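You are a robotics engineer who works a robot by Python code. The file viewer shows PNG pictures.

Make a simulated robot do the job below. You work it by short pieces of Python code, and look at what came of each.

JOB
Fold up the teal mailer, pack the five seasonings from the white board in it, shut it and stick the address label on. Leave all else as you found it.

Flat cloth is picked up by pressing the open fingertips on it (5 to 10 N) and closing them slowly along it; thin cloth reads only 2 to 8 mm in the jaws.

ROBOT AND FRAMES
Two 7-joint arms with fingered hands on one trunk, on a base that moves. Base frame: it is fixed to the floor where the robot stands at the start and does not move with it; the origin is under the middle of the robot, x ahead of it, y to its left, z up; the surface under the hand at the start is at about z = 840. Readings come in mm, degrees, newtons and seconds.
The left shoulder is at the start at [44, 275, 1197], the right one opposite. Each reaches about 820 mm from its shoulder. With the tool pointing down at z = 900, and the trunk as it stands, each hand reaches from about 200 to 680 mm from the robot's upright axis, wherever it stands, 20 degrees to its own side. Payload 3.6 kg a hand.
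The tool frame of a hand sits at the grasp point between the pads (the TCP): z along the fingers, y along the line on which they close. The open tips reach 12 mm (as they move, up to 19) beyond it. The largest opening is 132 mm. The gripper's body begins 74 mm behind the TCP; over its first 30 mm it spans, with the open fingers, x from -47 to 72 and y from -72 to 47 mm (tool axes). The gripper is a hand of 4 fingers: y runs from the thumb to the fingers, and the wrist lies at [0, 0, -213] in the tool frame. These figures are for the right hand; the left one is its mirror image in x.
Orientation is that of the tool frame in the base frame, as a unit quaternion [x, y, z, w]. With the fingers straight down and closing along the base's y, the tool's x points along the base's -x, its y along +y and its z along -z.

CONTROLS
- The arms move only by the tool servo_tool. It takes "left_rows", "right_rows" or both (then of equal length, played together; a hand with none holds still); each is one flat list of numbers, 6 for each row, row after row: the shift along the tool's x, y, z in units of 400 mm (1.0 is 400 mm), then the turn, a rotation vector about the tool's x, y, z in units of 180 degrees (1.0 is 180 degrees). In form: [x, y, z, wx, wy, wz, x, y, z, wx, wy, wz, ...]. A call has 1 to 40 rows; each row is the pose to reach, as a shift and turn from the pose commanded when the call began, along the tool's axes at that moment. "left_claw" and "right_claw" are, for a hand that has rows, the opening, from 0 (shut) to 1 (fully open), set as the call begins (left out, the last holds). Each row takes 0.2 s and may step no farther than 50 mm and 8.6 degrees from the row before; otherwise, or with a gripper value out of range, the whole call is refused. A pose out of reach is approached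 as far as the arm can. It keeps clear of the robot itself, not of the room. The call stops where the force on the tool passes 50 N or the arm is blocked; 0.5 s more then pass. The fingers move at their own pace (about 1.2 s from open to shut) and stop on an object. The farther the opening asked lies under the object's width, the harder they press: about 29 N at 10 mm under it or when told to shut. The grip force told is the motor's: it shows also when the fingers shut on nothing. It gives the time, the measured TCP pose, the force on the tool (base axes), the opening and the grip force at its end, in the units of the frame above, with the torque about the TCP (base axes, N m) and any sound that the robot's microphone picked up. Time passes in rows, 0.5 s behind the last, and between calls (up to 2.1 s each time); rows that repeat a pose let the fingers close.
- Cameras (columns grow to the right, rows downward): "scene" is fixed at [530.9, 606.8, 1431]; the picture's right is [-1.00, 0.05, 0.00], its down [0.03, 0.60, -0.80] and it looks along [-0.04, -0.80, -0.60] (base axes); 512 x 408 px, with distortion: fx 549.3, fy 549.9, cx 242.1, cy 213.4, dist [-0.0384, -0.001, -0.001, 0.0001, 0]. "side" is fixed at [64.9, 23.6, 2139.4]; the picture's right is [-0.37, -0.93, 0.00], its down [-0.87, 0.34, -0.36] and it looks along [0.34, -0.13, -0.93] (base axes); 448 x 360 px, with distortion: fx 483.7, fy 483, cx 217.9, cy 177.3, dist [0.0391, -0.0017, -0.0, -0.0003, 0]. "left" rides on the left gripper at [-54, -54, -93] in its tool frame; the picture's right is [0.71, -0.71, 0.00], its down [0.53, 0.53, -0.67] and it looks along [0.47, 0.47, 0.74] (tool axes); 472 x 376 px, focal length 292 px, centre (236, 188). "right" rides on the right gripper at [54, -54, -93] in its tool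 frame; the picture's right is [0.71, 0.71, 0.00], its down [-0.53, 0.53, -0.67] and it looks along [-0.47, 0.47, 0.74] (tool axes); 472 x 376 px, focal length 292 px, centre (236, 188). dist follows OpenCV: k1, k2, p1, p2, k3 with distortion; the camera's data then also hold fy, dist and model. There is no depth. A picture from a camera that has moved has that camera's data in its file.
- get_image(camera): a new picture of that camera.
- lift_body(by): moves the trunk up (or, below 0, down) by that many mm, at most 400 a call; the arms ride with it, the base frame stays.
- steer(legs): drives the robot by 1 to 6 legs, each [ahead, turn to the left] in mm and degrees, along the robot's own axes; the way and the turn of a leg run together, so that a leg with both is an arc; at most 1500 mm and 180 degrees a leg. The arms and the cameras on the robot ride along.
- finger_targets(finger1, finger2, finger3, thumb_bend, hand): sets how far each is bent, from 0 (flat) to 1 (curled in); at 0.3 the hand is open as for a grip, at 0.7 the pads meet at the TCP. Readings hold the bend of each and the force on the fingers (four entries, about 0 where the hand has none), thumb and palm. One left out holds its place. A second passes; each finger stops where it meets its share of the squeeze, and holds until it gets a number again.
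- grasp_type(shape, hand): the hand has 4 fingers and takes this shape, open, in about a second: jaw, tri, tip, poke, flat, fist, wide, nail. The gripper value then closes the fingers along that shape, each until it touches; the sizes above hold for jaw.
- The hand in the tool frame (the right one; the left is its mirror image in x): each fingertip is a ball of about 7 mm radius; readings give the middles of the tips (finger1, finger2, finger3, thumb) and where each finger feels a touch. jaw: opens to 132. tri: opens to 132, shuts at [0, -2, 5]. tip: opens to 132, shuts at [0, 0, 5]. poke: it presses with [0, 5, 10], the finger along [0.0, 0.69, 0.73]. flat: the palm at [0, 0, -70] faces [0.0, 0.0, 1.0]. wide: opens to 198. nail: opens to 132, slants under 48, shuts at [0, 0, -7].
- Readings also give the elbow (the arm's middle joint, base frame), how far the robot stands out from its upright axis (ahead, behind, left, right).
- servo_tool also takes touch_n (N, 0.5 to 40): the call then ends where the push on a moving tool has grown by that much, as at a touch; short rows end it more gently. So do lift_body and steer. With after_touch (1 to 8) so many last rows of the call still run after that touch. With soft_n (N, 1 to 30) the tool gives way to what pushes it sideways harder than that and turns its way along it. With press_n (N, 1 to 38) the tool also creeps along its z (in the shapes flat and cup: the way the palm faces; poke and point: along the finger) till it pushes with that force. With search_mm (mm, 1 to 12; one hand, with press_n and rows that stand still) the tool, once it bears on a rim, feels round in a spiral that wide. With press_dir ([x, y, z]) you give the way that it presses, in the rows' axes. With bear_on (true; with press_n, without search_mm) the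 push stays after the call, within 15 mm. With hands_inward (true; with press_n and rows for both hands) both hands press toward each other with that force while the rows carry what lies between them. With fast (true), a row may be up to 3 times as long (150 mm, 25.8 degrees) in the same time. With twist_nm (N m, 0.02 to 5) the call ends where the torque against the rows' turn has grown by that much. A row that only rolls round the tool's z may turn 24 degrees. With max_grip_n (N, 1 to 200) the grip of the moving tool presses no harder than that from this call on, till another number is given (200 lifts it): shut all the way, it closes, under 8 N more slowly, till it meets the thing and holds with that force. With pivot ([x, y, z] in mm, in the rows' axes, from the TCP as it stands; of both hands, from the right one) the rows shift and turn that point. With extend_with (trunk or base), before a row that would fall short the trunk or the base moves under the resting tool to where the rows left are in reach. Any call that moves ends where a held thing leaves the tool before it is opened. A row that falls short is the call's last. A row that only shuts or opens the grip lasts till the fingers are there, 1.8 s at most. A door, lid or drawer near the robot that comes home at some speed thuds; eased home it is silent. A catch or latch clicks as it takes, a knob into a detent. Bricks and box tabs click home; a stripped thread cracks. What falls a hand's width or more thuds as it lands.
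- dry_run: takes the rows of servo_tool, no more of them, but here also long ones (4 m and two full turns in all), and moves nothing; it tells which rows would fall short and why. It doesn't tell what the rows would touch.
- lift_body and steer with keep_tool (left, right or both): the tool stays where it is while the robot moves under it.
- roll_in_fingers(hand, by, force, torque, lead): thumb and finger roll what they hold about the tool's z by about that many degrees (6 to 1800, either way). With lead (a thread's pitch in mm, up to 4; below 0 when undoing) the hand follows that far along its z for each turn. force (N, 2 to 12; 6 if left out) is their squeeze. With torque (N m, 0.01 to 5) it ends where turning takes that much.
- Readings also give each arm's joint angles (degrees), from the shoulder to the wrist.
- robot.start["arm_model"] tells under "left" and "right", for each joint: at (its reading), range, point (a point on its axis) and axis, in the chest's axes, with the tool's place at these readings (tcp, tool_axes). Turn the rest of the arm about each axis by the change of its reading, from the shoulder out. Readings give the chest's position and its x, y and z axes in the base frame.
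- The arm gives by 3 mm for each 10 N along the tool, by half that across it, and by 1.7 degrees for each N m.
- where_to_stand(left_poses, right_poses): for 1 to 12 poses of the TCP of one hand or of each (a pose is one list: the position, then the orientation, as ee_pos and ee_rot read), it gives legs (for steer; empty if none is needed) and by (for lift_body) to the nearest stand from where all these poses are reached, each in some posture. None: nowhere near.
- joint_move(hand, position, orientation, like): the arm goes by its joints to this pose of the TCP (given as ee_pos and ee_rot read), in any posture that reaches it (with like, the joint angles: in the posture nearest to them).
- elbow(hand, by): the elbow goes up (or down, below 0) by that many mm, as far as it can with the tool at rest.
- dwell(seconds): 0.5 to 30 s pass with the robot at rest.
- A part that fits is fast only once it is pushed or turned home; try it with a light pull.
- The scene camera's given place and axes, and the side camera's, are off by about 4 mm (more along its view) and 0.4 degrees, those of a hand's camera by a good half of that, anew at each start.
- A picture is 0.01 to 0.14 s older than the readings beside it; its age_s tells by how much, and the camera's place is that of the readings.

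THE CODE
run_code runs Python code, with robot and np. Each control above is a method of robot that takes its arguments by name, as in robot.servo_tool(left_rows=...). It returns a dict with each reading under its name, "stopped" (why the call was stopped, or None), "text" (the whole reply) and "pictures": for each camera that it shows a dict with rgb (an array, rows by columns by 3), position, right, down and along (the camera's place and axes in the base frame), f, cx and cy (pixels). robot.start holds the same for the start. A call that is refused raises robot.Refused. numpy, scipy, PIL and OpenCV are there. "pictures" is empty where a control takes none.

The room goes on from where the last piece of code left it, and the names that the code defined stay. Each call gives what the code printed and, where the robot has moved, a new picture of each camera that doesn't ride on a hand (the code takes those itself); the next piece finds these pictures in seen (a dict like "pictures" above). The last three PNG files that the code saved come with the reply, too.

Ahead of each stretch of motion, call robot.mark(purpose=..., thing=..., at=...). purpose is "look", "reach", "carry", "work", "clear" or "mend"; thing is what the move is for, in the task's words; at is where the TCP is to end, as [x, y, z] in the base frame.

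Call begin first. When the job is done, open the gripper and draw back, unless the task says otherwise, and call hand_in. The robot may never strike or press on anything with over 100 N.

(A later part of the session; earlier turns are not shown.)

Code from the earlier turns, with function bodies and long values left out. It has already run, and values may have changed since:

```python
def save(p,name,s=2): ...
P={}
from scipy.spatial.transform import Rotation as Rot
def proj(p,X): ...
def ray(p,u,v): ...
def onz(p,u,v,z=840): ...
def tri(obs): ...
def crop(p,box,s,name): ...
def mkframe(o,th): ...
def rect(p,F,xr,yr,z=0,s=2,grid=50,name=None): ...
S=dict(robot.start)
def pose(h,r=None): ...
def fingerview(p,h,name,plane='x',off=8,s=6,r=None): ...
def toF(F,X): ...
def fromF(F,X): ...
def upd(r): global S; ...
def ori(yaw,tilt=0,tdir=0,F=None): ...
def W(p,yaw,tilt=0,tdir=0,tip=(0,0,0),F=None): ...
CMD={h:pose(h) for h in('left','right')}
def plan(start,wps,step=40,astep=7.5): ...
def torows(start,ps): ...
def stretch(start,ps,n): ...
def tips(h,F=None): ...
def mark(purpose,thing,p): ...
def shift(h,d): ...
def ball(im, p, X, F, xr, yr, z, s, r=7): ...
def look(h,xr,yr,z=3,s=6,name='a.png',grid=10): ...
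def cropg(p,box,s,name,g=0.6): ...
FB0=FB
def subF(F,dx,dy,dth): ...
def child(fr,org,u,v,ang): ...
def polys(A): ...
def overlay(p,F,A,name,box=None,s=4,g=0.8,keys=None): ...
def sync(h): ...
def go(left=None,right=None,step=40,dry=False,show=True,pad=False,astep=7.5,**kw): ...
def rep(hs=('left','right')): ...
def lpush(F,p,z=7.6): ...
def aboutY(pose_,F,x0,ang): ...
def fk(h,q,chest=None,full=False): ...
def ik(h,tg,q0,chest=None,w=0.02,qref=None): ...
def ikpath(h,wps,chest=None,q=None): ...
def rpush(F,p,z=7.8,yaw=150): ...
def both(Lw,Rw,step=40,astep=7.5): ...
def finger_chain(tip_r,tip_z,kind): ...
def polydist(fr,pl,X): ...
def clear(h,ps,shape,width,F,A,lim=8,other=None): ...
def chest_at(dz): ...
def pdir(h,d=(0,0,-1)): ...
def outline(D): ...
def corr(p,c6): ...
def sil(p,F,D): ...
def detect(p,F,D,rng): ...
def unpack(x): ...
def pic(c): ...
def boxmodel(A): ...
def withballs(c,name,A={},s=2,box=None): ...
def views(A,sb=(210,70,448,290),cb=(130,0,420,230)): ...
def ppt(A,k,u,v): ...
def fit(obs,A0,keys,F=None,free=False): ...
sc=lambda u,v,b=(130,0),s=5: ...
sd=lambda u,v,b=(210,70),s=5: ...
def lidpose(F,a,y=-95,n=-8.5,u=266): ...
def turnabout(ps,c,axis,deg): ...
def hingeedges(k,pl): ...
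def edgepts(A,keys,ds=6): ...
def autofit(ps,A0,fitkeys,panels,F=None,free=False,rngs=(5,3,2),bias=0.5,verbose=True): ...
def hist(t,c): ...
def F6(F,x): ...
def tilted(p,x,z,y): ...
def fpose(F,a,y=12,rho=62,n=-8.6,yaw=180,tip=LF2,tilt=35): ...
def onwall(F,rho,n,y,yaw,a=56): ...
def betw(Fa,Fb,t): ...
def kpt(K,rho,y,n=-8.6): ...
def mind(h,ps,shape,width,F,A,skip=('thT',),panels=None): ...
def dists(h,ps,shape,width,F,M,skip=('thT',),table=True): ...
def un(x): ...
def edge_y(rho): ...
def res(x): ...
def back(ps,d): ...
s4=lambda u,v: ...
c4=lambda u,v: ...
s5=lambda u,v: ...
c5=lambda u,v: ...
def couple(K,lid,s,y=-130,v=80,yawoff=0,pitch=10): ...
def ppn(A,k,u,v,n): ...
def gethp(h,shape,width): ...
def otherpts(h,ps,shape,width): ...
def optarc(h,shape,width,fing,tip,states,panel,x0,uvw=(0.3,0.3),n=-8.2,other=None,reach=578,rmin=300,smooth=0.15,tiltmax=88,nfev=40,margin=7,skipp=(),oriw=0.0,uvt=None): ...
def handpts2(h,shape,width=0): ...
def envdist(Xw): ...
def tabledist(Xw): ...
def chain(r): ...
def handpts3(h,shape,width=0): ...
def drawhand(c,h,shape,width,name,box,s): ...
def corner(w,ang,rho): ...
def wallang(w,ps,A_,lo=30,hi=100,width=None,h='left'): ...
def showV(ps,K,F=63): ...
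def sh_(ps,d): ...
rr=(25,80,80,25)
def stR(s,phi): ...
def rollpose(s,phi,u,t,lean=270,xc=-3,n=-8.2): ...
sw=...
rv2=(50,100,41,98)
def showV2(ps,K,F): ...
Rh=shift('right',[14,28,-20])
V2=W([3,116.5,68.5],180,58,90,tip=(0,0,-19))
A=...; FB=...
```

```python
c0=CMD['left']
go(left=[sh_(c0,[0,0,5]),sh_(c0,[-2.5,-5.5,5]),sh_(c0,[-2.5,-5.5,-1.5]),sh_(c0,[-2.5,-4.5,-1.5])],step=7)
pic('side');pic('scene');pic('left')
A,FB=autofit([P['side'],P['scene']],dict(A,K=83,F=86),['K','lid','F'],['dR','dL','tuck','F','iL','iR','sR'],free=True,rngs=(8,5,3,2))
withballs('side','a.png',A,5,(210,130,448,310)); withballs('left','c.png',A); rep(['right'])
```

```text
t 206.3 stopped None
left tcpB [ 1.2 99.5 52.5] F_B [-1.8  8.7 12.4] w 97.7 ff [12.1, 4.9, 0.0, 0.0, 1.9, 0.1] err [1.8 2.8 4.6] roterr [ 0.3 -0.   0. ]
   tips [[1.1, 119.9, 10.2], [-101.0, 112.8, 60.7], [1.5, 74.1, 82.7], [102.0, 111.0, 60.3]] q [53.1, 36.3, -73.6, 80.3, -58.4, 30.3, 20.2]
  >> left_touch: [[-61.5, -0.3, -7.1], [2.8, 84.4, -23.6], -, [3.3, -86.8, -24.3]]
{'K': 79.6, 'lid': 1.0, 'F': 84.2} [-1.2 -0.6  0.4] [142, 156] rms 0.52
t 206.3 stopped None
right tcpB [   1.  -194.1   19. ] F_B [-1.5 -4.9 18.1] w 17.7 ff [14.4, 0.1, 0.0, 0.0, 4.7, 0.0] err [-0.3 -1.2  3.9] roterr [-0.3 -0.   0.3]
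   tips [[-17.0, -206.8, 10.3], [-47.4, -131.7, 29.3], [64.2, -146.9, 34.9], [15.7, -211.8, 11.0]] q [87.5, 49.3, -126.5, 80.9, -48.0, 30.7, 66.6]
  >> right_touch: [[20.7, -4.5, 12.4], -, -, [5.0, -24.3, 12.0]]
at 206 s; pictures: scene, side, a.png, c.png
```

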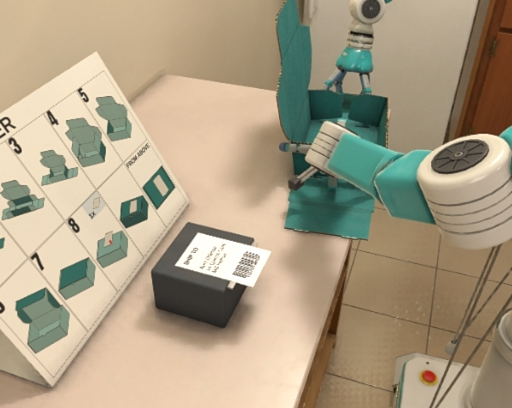

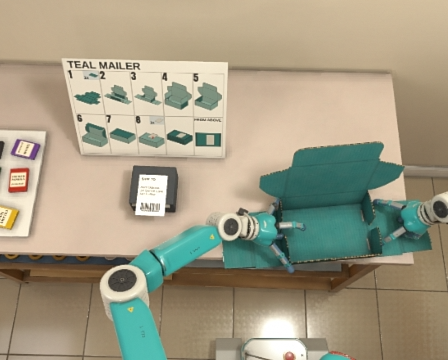

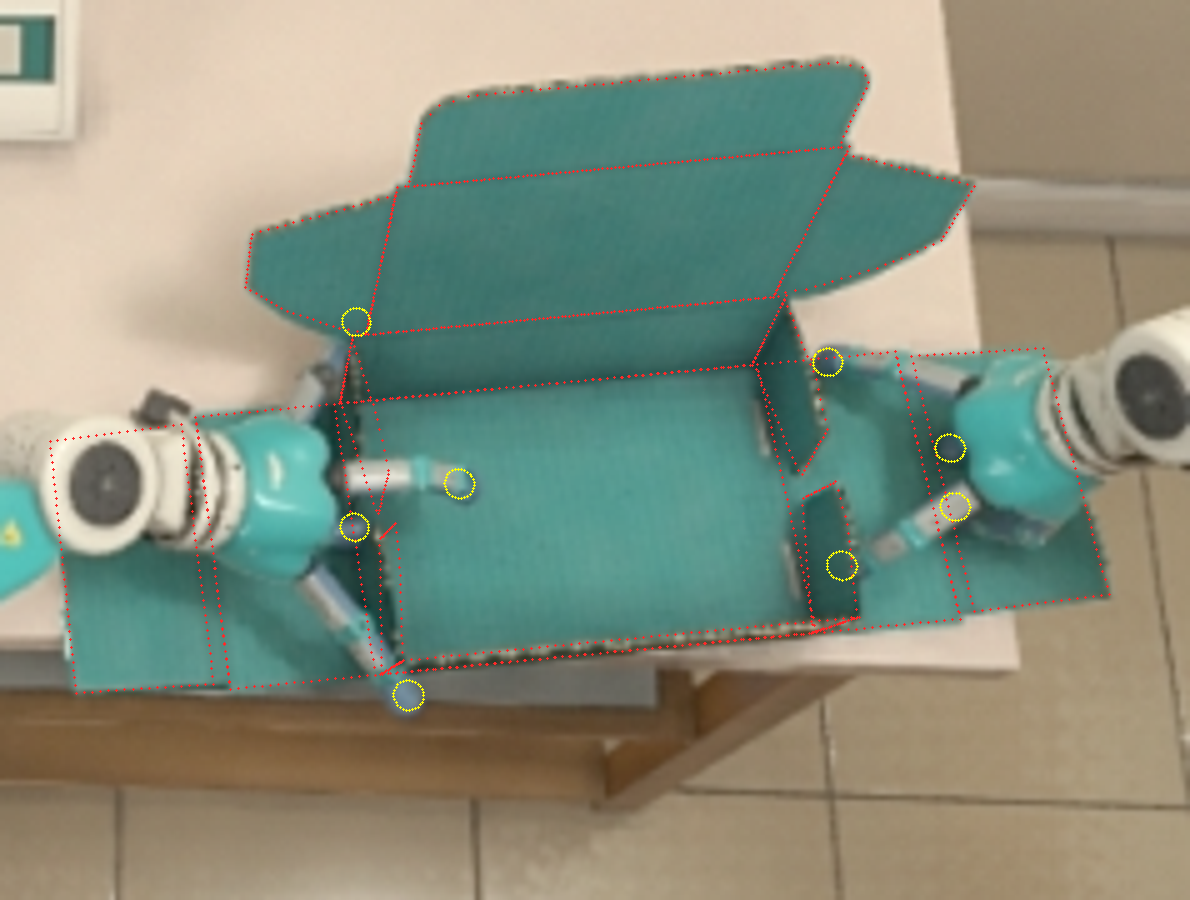

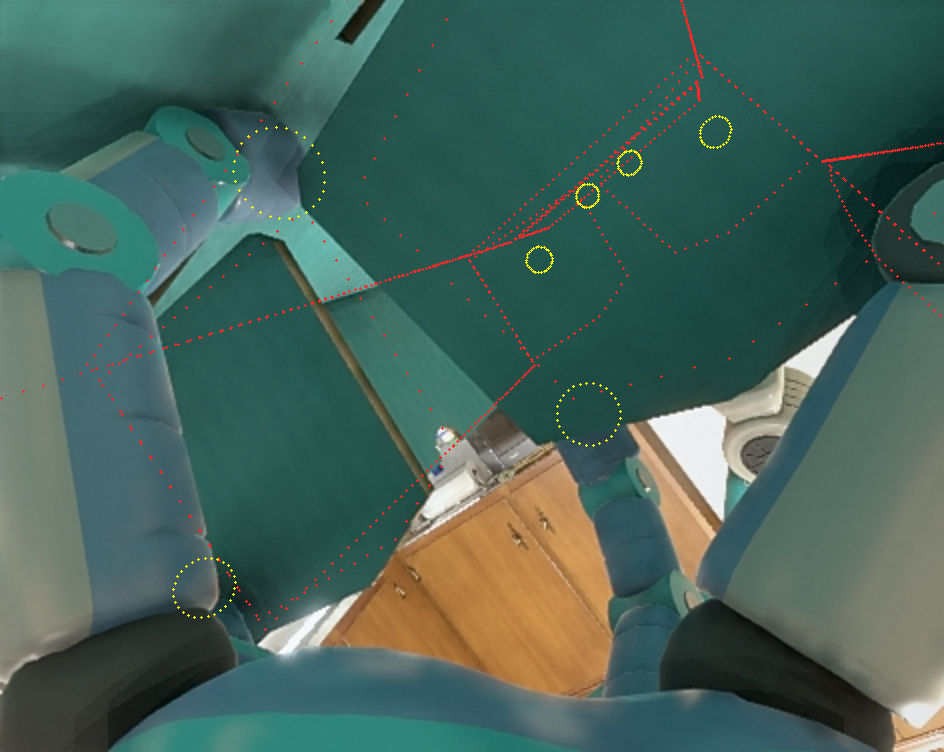

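```python
go(left=[shift('left',[0,4,0])],step=4)
s0=rollpose(*sw[0]); Rpre=sh_(s0,[-5,-34,4])
Rw=[shift('right',[0,-2,16])+(16,),W([0,-225,50],128,22,256),W([-5,-305,45],118,40,245),Rpre]
for p_ in plan(CMD['right'],Rw,20): print(np.round(toF(FB,p_[0])),clear('right',p_,'cust',rr,FB,A,10))
```

```text
t 206.7 stopped None
left tcpB [  2.8 100.6  52.6] F_B [ 1.5  1.7 11.1] w 97.8 ff [9.4, 2.7, 0.0, 0.0, 1.4, 0.0] err [ 1.6 -0.7  4.7] roterr [-0.2 -0.2  0. ]
   tips [[3.0, 120.7, 10.1], [-99.3, 114.6, 60.3], [2.8, 75.4, 83.1], [103.7, 111.4, 60.6]] q [52.8, 36.4, -73.3, 80.5, -58.3, 30.3, 19.7]
  >> left_touch: [[-61.4, -0.3, -7.1], [3.2, 84.6, -21.9], -, [3.5, -85.8, -24.0]]
[   1. -194.   23.] eFR/f2T:3 iR/f1T:3 rR/f1T:3 iR/thT:5 rR/thT:5 sR/f1T:6 table/f1T:6
[   1. -195.   31.] eFR/f2T:4 eFR/f2c:9
[   1. -210.   41.] 
[   0. -225.   50.] 
[  -1. -241.   49.] 
[  -2. -257.   48.] 
[  -3. -273.   47.] 
[  -4. -289.   46.] 
[  -5. -305.   45.] 
[  -8. -313.   28.] 
[ -11. -322.   12.] 
[ -14. -330.   -5.] 
[ -17. -338.  -21.] 
[ -20. -346.  -38.] iR/f2T:5
[ -23. -355.  -55.]
at 207 s; pictures: scene, side
```

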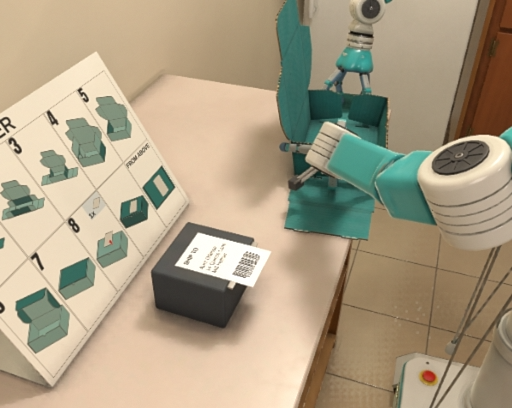

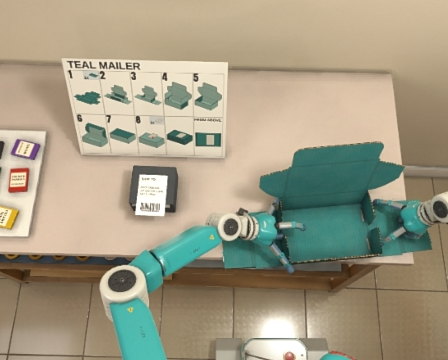

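```python
Rpre=sh_(s0,[-5,-34,-3])
Rw=[shift('right',[0,-2,16])+(16,),W([0,-228,50],128,22,256),W([-5,-318,42],118,40,245),sh_(rollpose(0,0,61,60,236),[-5,-42,22]),Rpre]
print([clear('right',p_,'cust',rr,FB,A,10) for p_ in plan(CMD['right'],Rw,12)][4:])
mark('reach','teal mailer: under the end of the right side flap',Rpre[0])
go(right=Rw,step=35); rep(['left'])
pic('side');pic('scene');pic('right')
A,FB=autofit([P['side'],P['scene']],A,['K','lid','F'],['dR','dL','tuck','F','iL','iR','sR'],free=True,rngs=(6,3,2,2))
withballs('side','a.png',A,5,(210,130,448,310)); withballs('right','c.png',A)
```

```text
['', '', '', '', '', '', '', '', '', '', '', '', '', '', '', '', '', '', '', '', '']
t 207.7 stopped stopped in row 3 (right hand): the held thing left the tool; the commanded pose is now the measured one
right tcpB [  -0.4 -193.9   21.5] F_B [-0.4 -0.2 -0.1] w 21.0 ff [0.1, 0.0, 0.0, 0.1, 0.1, 0.1] err [0. 0. 0.] roterr [0. 0. 0.]
   tips [[-19.7, -207.0, 9.5], [-48.6, -131.4, 32.5], [63.0, -146.9, 37.1], [15.0, -212.1, 11.9]] q [88.1, 50.1, -126.6, 82.2, -48.1, 30.8, 66.8]
t 207.7 stopped stopped in row 3 (right hand): the held thing left the tool; the commanded pose is now the measured one
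left tcpB [  2.9 101.7  52.8] F_B [-1.1  1.8  4.5] w 95.1 ff [3.7, 1.4, 0.1, 0.0, 0.2, 0.0] err [1.7 0.4 4.9] roterr [ 0.   0.2 -0.1]
   tips [[3.5, 122.0, 10.1], [-98.0, 115.2, 60.5], [3.1, 76.5, 83.2], [101.8, 109.5, 58.7]] q [53.1, 36.8, -73.6, 81.1, -58.4, 30.2, 20.4]
  >> left_touch: [[-63.2, -0.3, -6.6], [2.1, 84.2, -20.6], -, -]
{'K': 80.2, 'lid': 0.9, 'F': 85.0} [ 0.5 -1.   0.1] [142, 153] rms 0.58
at 208 s; pictures: scene, side, a.png, c.png
```

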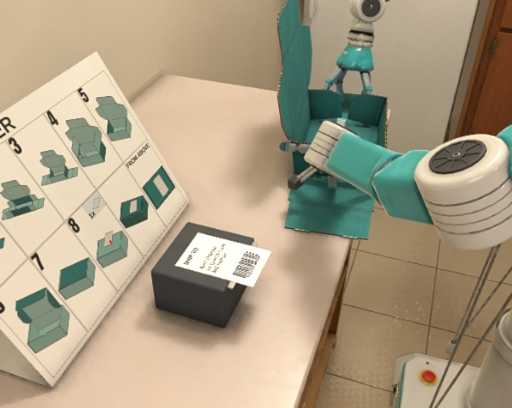

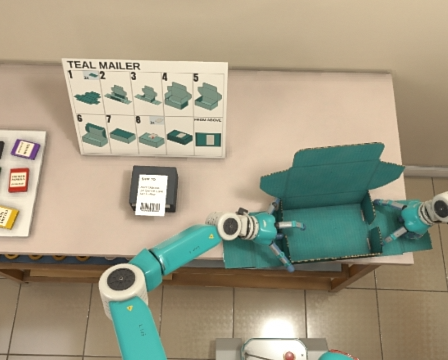

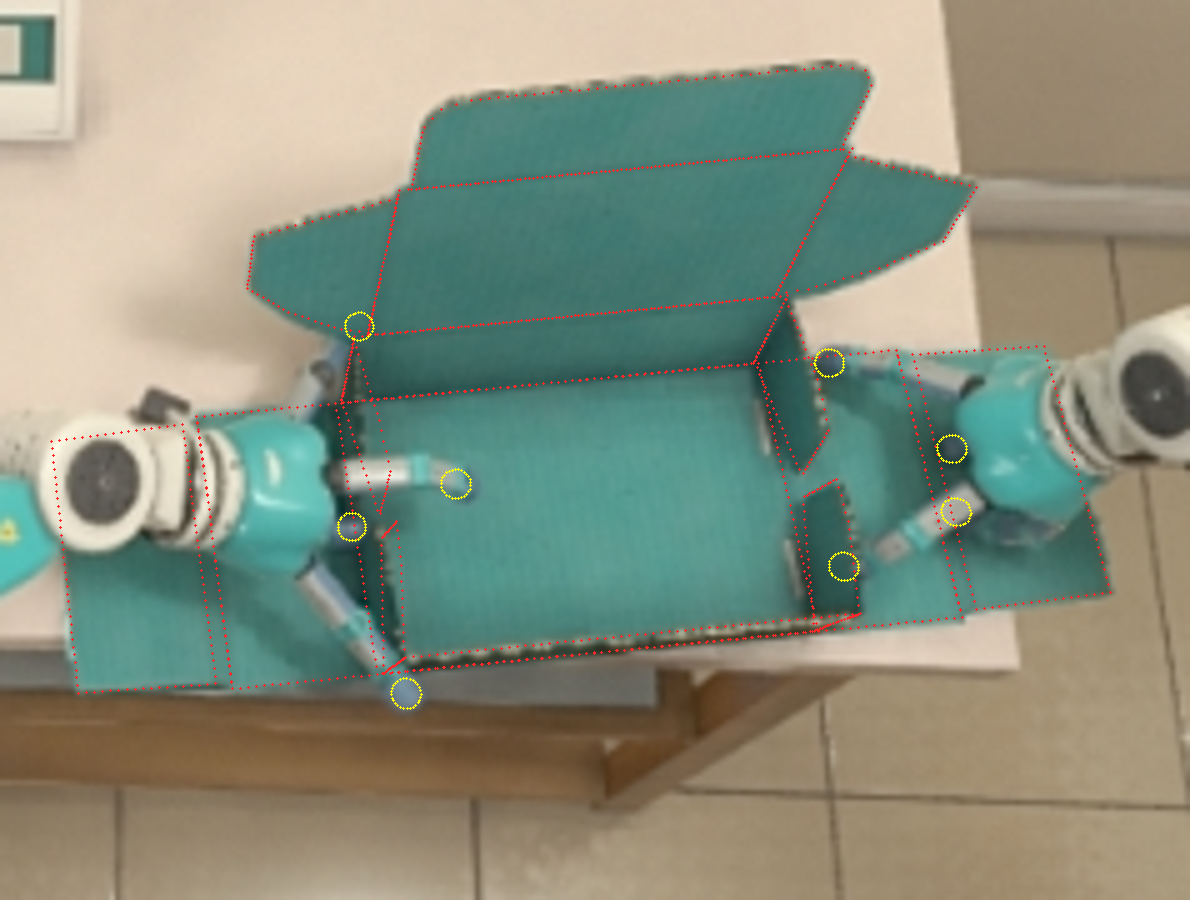

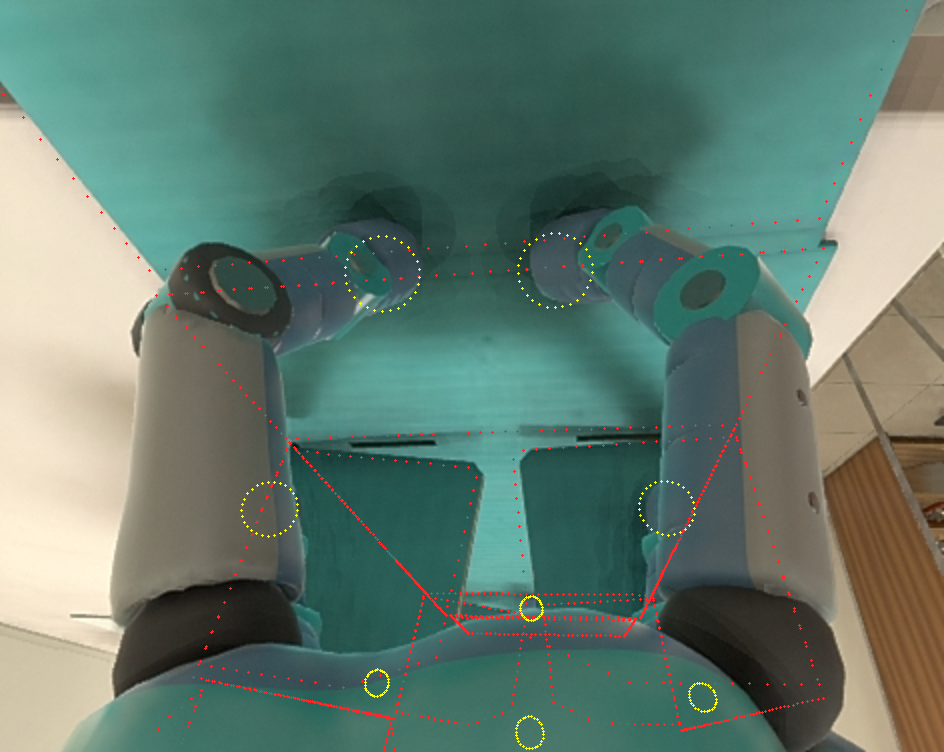

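```python
def go2(h,wps,step=40,astep=7.5,**kw):
    rows=plan(CMD[h],wps,step,astep)
    for k in range(6):
        r=go(**{h:rows},step=50,astep=8.6,show=False,**kw)
        if not(r['stopped'] and 'left the tool' in r['stopped']): break
        print('resume:',r['stopped'][:60]); CMD[h]=pose(h)
        d=[np.linalg.norm(p[0]-CMD[h][0])+2*np.degrees(Rot.from_matrix(p[1]@CMD[h][1].T).magnitude()) for p in rows]; rows=rows[min(int(np.argmin(d))+1,len(rows)-1):]
        kw={a:b for a,b in kw.items() if 'claw' not in a}
    rep([h]); return r
sync('left'); CMD['right']=pose('right')
go(left=[CMD['left']]*2,press_n=12,press_dir=pdir('left'),bear_on=True)
s0=rollpose(*sw[0]); Rpre=sh_(s0,[-5,-34,-3])
Rw=[shift('right',[0,-4,10])+(16,),W([0,-228,50],128,22,256),W([-5,-318,42],118,40,245),sh_(rollpose(0,0,61,60,236),[-5,-42,22]),Rpre]
go2('right',Rw,step=35); rep(['left'])
pic('side');pic('scene');pic('right')
A,FB=autofit([P['side'],P['scene']],A,['K','lid','F'],['dR','dL','tuck','F','iL','iR','sR'],free=True,rngs=(6,3,2,2))
withballs('side','a.png',A,5,(210,130,448,310)); withballs('right','c.png',A)
```

```text
t 208.6 stopped None
left tcpB [  1.6 103.3  51.8] F_B [-0.2  4.3 11.5] w 94.9 ff [10.3, 0.8, 0.0, 0.0, 0.2, 0.1] err [-0.   1.9  2.5] roterr [0. 0. 0.]
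   tips [[2.2, 122.7, 9.6], [-98.4, 116.7, 58.2], [1.8, 77.9, 82.0], [100.5, 111.1, 57.8]] q [53.2, 36.7, -73.8, 80.8, -58.5, 30.1, 20.6]
  >> left_touch: [[-52.3, 0.1, 7.8], [2.6, 83.1, -19.7], -, -]
t 211.5 stopped None
right tcpB [ -25.2 -363.7  -41.3] F_B [-0.1 -0.2 -0.7] w 20.1 ff [0.0, 0.1, 0.0, 0.0, 0.1, 0.1] err [0. 0. 0.] roterr [0. 0. 0.]
   tips [[-41.4, -356.4, -61.0], [-55.2, -308.0, 7.3], [37.1, -372.7, 8.7], [-12.8, -376.6, -59.8]] q [39.7, 42.7, -78.7, 10.4, -0.1, 77.8, 8.0]
  >> right hand out of reach, approached as far as the arm can: row 11 (row 11: the arm is stretched; short by 8.0 mm and 2.0 degrees)
t 211.5 stopped None
left tcpB [  1.7 103.   51.9] F_B [-2.2  2.8 12. ] w 95.9 ff [12.7, 1.5, 0.0, 0.1, 0.8, 0.1] err [0.1 1.5 2.6] roterr [-0.2 -0.1  0.1]
   tips [[1.7, 123.2, 10.6], [-98.3, 116.1, 58.1], [1.9, 77.6, 82.2], [101.4, 112.1, 58.9]] q [53.1, 36.6, -73.7, 80.7, -58.5, 30.1, 20.4]
  >> left_touch: [[-51.8, -0.3, 7.9], [3.0, 83.0, -20.1], -, [2.7, -87.3, -21.9]]
  >> right hand out of reach, approached as far as the arm can: row 11 (row 11: the arm is stretched; short by 8.0 mm and 2.0 degrees)
{'K': 78.8, 'lid': 1.0, 'F': 85.6} [ 0.3 -0.6  0.2] [160, 156] rms 0.50
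at 212 s; pictures: scene, side, a.png, c.png
```

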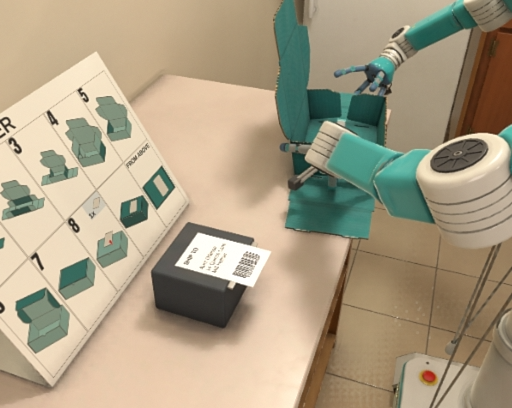

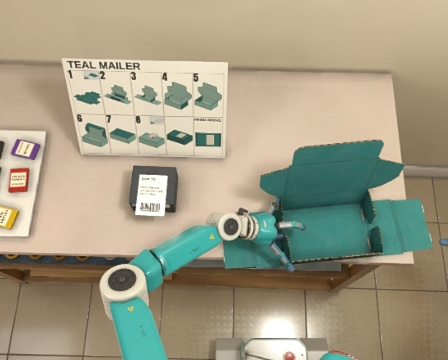

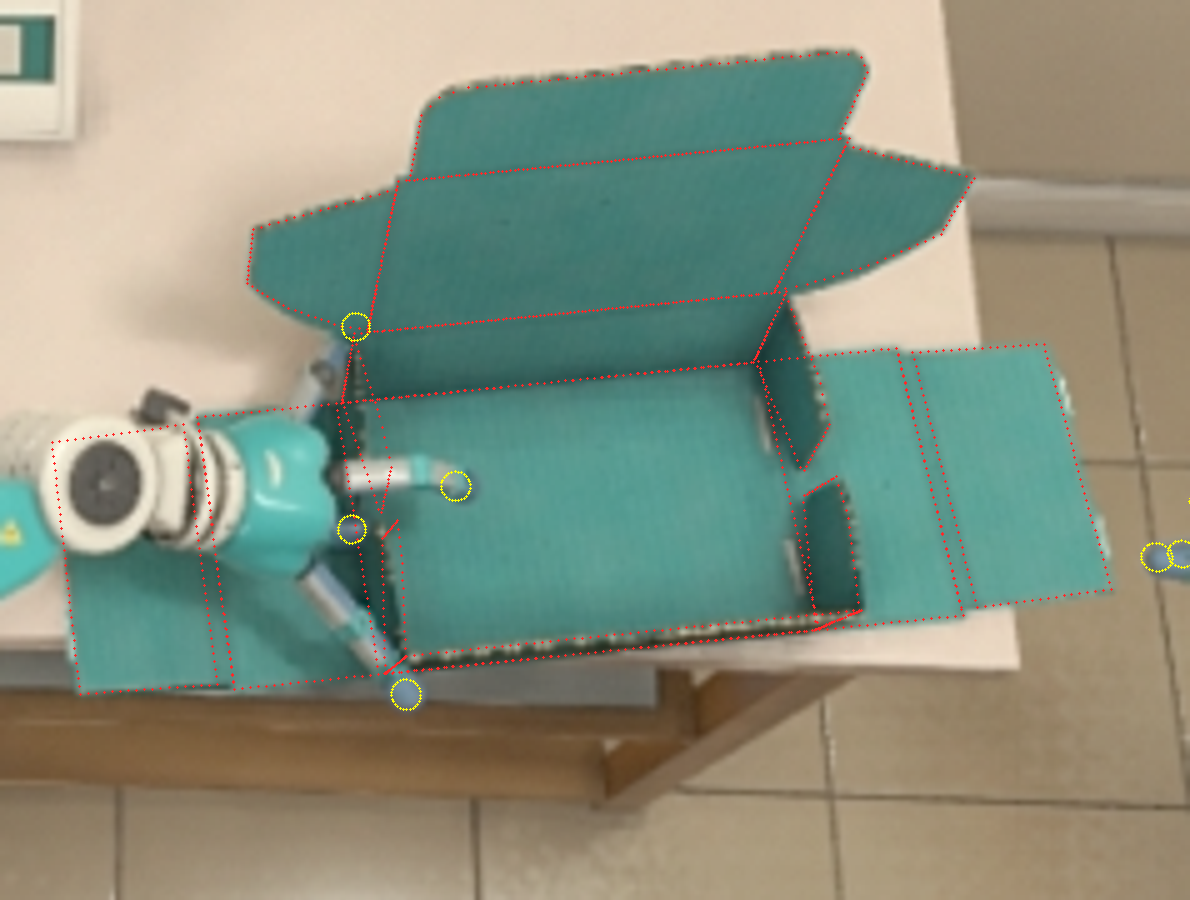

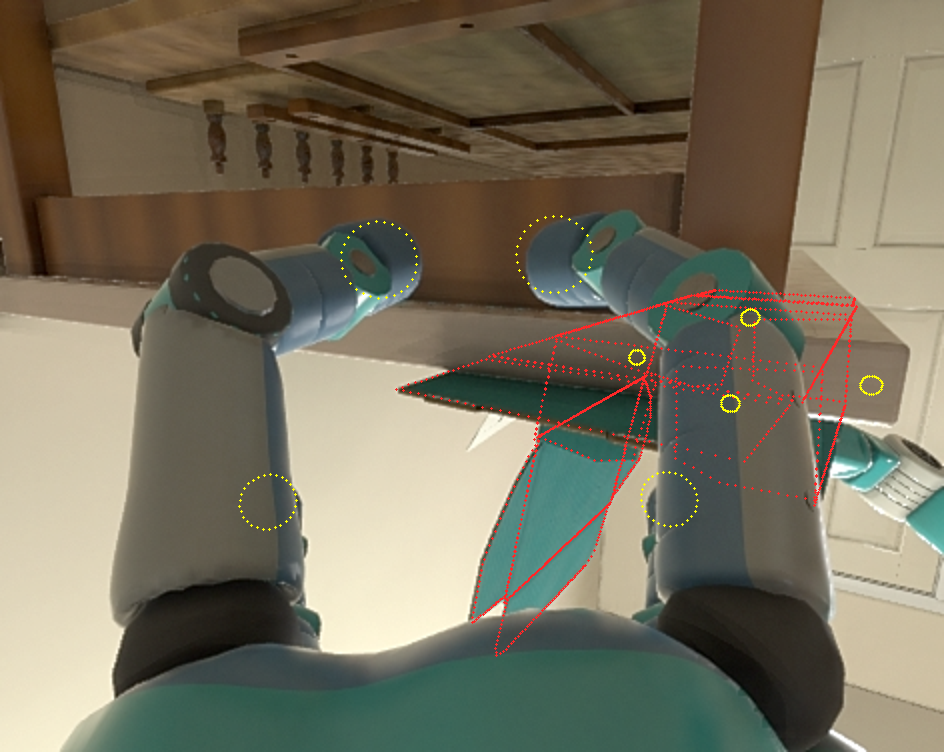

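```python
CMD['right']=pose('right')
sw=[(0,0,61,66,222),(12,0,61,65,228),(26,0,61,63,240),(40,0,61,61,254),(55,0,61,59,270),(70,0,61,57,270),(82,0,61,54,270),(90,4,61,50,270),(90,25,59,44,270),(90,50,56,34,270),(90,75,53,22,270),(90,95,52,12,270),(90,112,55,5,270),(90,126,61,1,270),(90,138,67,0,270)]
swp=[rollpose(*a) for a in sw]
pa=sh_(swp[0],[-4,-30,-6]); pb=sh_(swp[0],[0,0,-5])
for p_ in plan(CMD['right'],[pa,pb],8): print(np.round(toF(FB,p_[0]+p_[1]@[0,80,2])),clear('right',p_,'cust',rr,FB,A,10))
shd=fk('right',S['right_joint angles'],None,True)[2][1]
print([round(np.linalg.norm(ps[0]-213*ps[1][:,2]-shd)) for ps in [CMD['right'],pa,pb]+swp])
go(right=[pa,pb]+swp,dry=True); ikpath('right',[pa,pb]+swp)
```

```text
[ -55. -304.    2.] 
[ -53. -302.   -3.] 
[ -50. -299.   -8.] 
[ -48. -297.  -13.] 
[ -47. -290.  -13.] iR/f2T:8
[ -46. -282.  -13.] iR/f2T:5 iR/f2c:9
[ -45. -275.  -13.] iR/f2T:5 iR/f2c:5 iR/f2b:9
[ -44. -267.  -12.] iR/f2T:5 iR/f2b:5 iR/f2c:5
[605, 590, 575, 572, 565, 568, 576, 585, 559, 538, 522, 506, 491, 482, 479, 481, 486, 490]
25 rows every row is in reach []
0 [ 35.  37. -69.   5.   4.  74.   6.] err 6 2 elbow [-374. -396.  200.]
1 [ 35.  35. -64.   5.  -2.  74.   6.] err 13 4 elbow [-369. -385.  197.]
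2 [ 35.  35. -57.   5.  -9.  75.   7.] err 15 4 elbow [-367. -386.  200.]
3 [ 39.  37. -53.   5. -20.  80.  10.] err 18 5 elbow [-352. -393.  218.]
4 [ 44.  38. -52.   5. -31.  88.  12.] err 16 5 elbow [-329. -391.  244.]
5 [ 51.  37. -53.   5. -40.  95.  12.] err 13 4 elbow [-305. -379.  268.]
6 [ 50.  49. -61.  40. -39.  85.  22.] err 0 0 elbow [-329. -433.  293.]
7 [ 51.  54. -64.  56. -38.  76.  29.] err 0 0 elbow [-338. -454.  312.]
8 [ 53.  57. -67.  65. -40.  69.  36.] err 0 0 elbow [-338. -460.  326.]
9 [ 56.  58. -69.  72. -44.  64.  42.] err 0 0 elbow [-334. -461.  339.]
10 [ 59.  58. -73.  78. -50.  59.  51.] err 0 0 elbow [-326. -458.  352.]
11 [ 65.  57. -78.  83. -61.  56.  63.] err 0 0 elbow [-312. -446.  369.]
12 [ 70.  54. -83.  86. -74.  57.  77.] err 0 0 elbow [-294. -427.  382.]
13 [ 74.  50. -87.  87. -84.  61.  87.] err 0 0 elbow [-279. -407.  388.]
14 [ 75.  46. -89.  86. -89.  65.  93.] err 0 0 elbow [-269. -388.  387.]
15 [ 75.  44. -91.  85. -93.  66.  96.] err 0 0 elbow [-264. -376.  381.]
16 [ 74.  42. -91.  83. -95.  66.  96.] err 0 0 elbow [-263. -372.  371.]
at 212 s; pictures: scene, side
```

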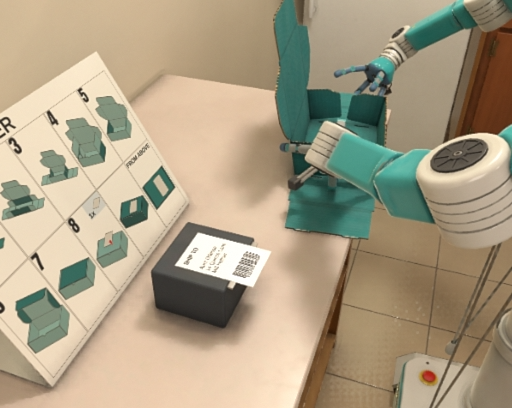

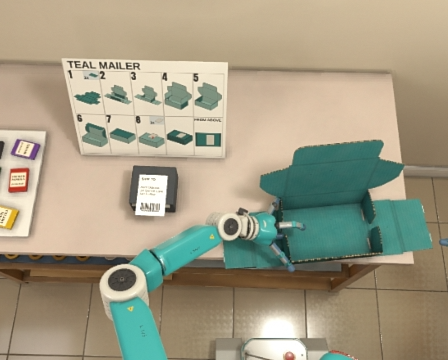

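```python
mark('work','teal mailer: raise the right side wall',swp[7][0])
go2('right',[pa+(14,),pb+(14,)]+swp[:5],step=20); rep(['left'])
pic('side');pic('scene');pic('right')
A.update(sR=50,rR=4,iR=4)
withballs('side','a.png',A,5,(210,130,448,310)); withballs('scene','b.png',A,5,(250,0,460,250)); withballs('right','c.png',A)
```

```text
t 215.2 stopped None
right tcpB [  -1.2 -241.2   70.7] F_B [-0.4 -0.9 -1.4] w 20.1 ff [0.1, 0.0, 1.1, 0.1, 0.0, 0.1] err [1.8 0.1 0.9] roterr [0.1 0.5 0. ]
   tips [[-18.9, -245.5, 51.5], [-56.7, -209.0, 116.3], [55.8, -210.5, 118.4], [16.1, -245.6, 52.2]] q [58.4, 51.1, -86.4, 40.1, -17.9, 81.8, 15.3]
  >> right_touch: [-, -, [-85.8, 4.1, 5.9], -]
t 215.2 stopped None
left tcpB [  3.1 101.5  51.1] F_B [-1.5  2.4 11.4] w 94.9 ff [12.2, 2.0, 0.0, 0.0, 1.0, 0.2] err [ 1.5 -0.5  1.8] roterr [-0.1 -0.1 -0. ]
   tips [[4.0, 120.4, 10.3], [-96.8, 115.3, 57.3], [3.1, 76.1, 81.3], [102.9, 109.9, 58.1]] q [53.2, 36.6, -73.8, 80.7, -58.5, 30.2, 20.4]
  >> left_touch: [[-61.4, 0.0, -7.0], [3.0, 84.1, -21.1], -, [1.5, -87.2, -21.7]]
at 215 s; pictures: scene, side, a.png, b.png, c.png
```

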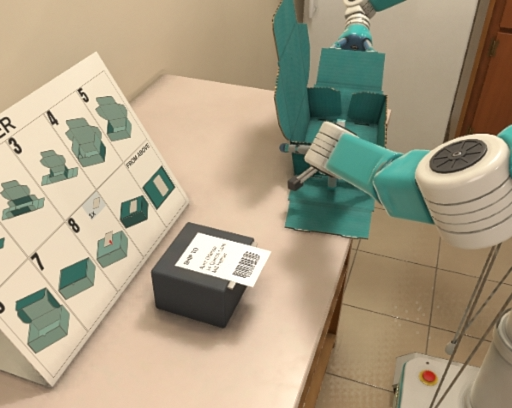

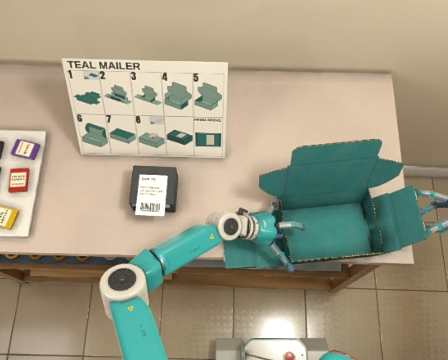

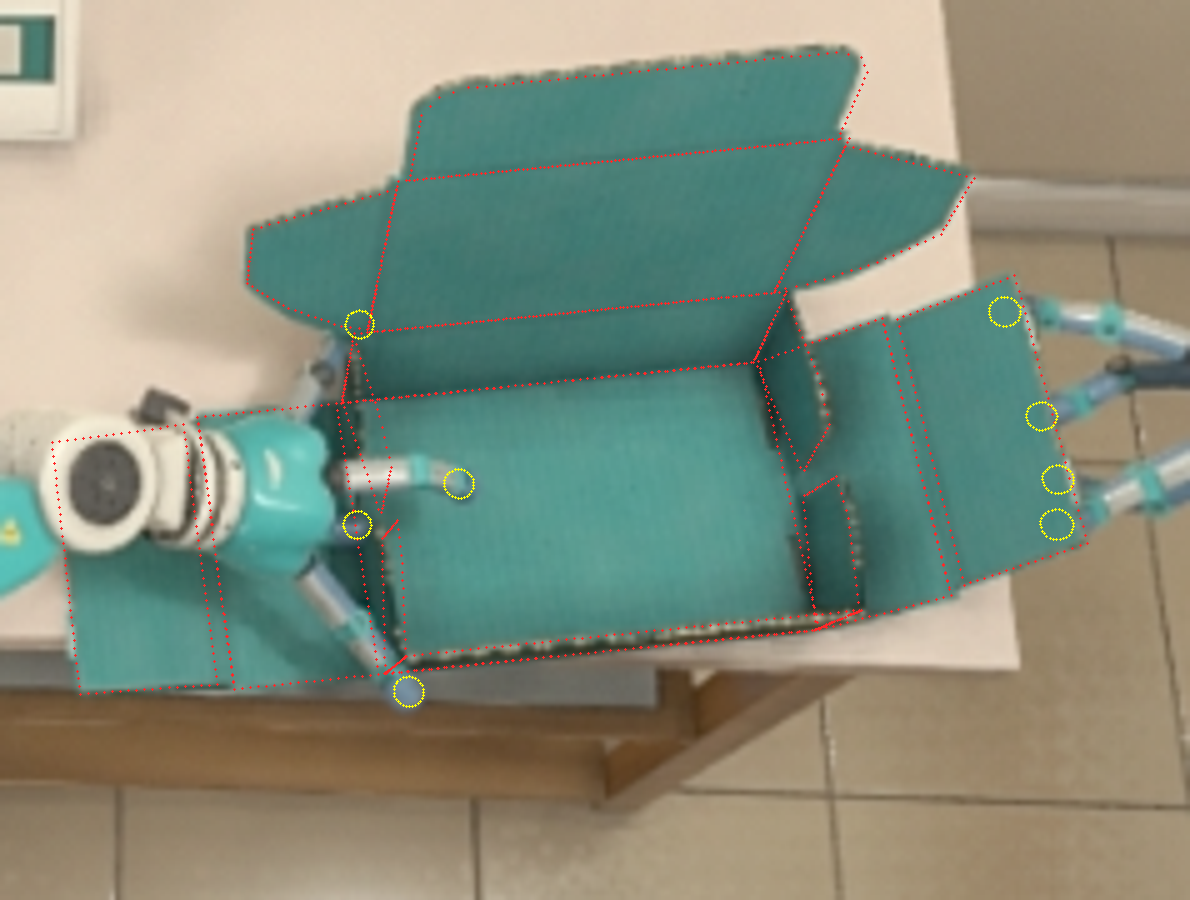

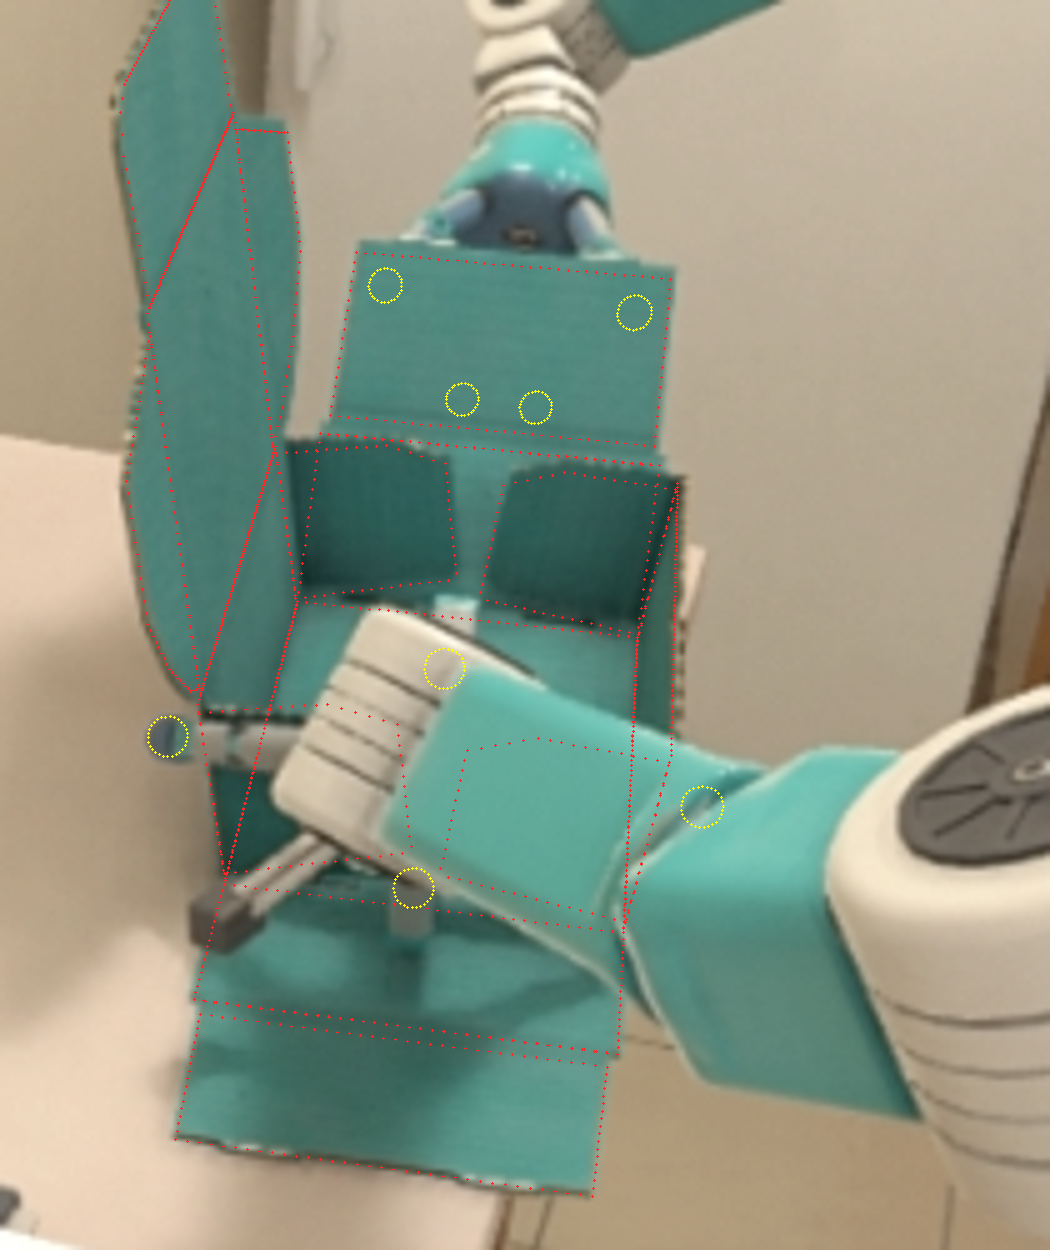

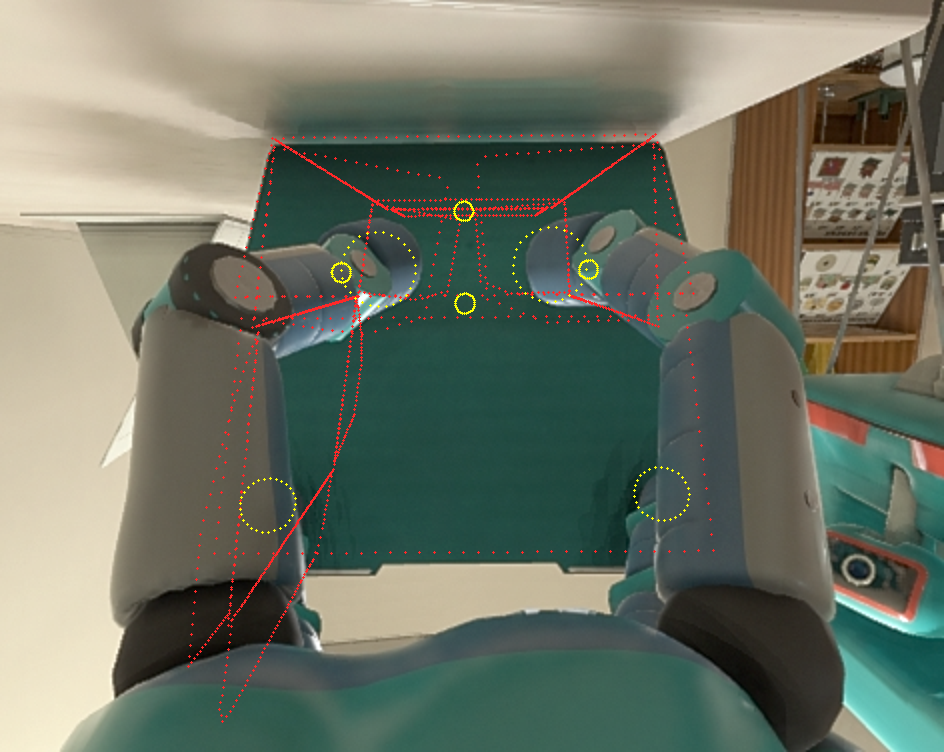

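```python
import inspect
rep()
views(A)
withballs('right','c.png',A,2) if pic('right') else None
```

```text
t 215.2 stopped None
left tcpB [  3.1 101.5  51.1] F_B [-1.5  2.4 11.4] w 94.9 ff [12.2, 2.0, 0.0, 0.0, 1.0, 0.2] err [ 1.5 -0.5  1.8] roterr [-0.1 -0.1 -0. ]
   tips [[4.0, 120.4, 10.3], [-96.8, 115.3, 57.3], [3.1, 76.1, 81.3], [102.9, 109.9, 58.1]] q [53.2, 36.6, -73.8, 80.7, -58.5, 30.2, 20.4]
right tcpB [  -1.2 -241.2   70.7] F_B [-0.4 -0.9 -1.4] w 20.1 ff [0.1, 0.0, 1.1, 0.1, 0.0, 0.1] err [1.8 0.1 0.9] roterr [0.1 0.5 0. ]
   tips [[-18.9, -245.5, 51.5], [-56.7, -209.0, 116.3], [55.8, -210.5, 118.4], [16.1, -245.6, 52.2]] q [58.4, 51.1, -86.4, 40.1, -17.9, 81.8, 15.3]
  >> left_touch: [[-61.4, 0.0, -7.0], [3.0, 84.1, -21.1], -, [1.5, -87.2, -21.7]]
  >> right_touch: [-, -, [-85.8, 4.1, 5.9], -]
at 215 s; pictures: a.png, b.png, c.png
```

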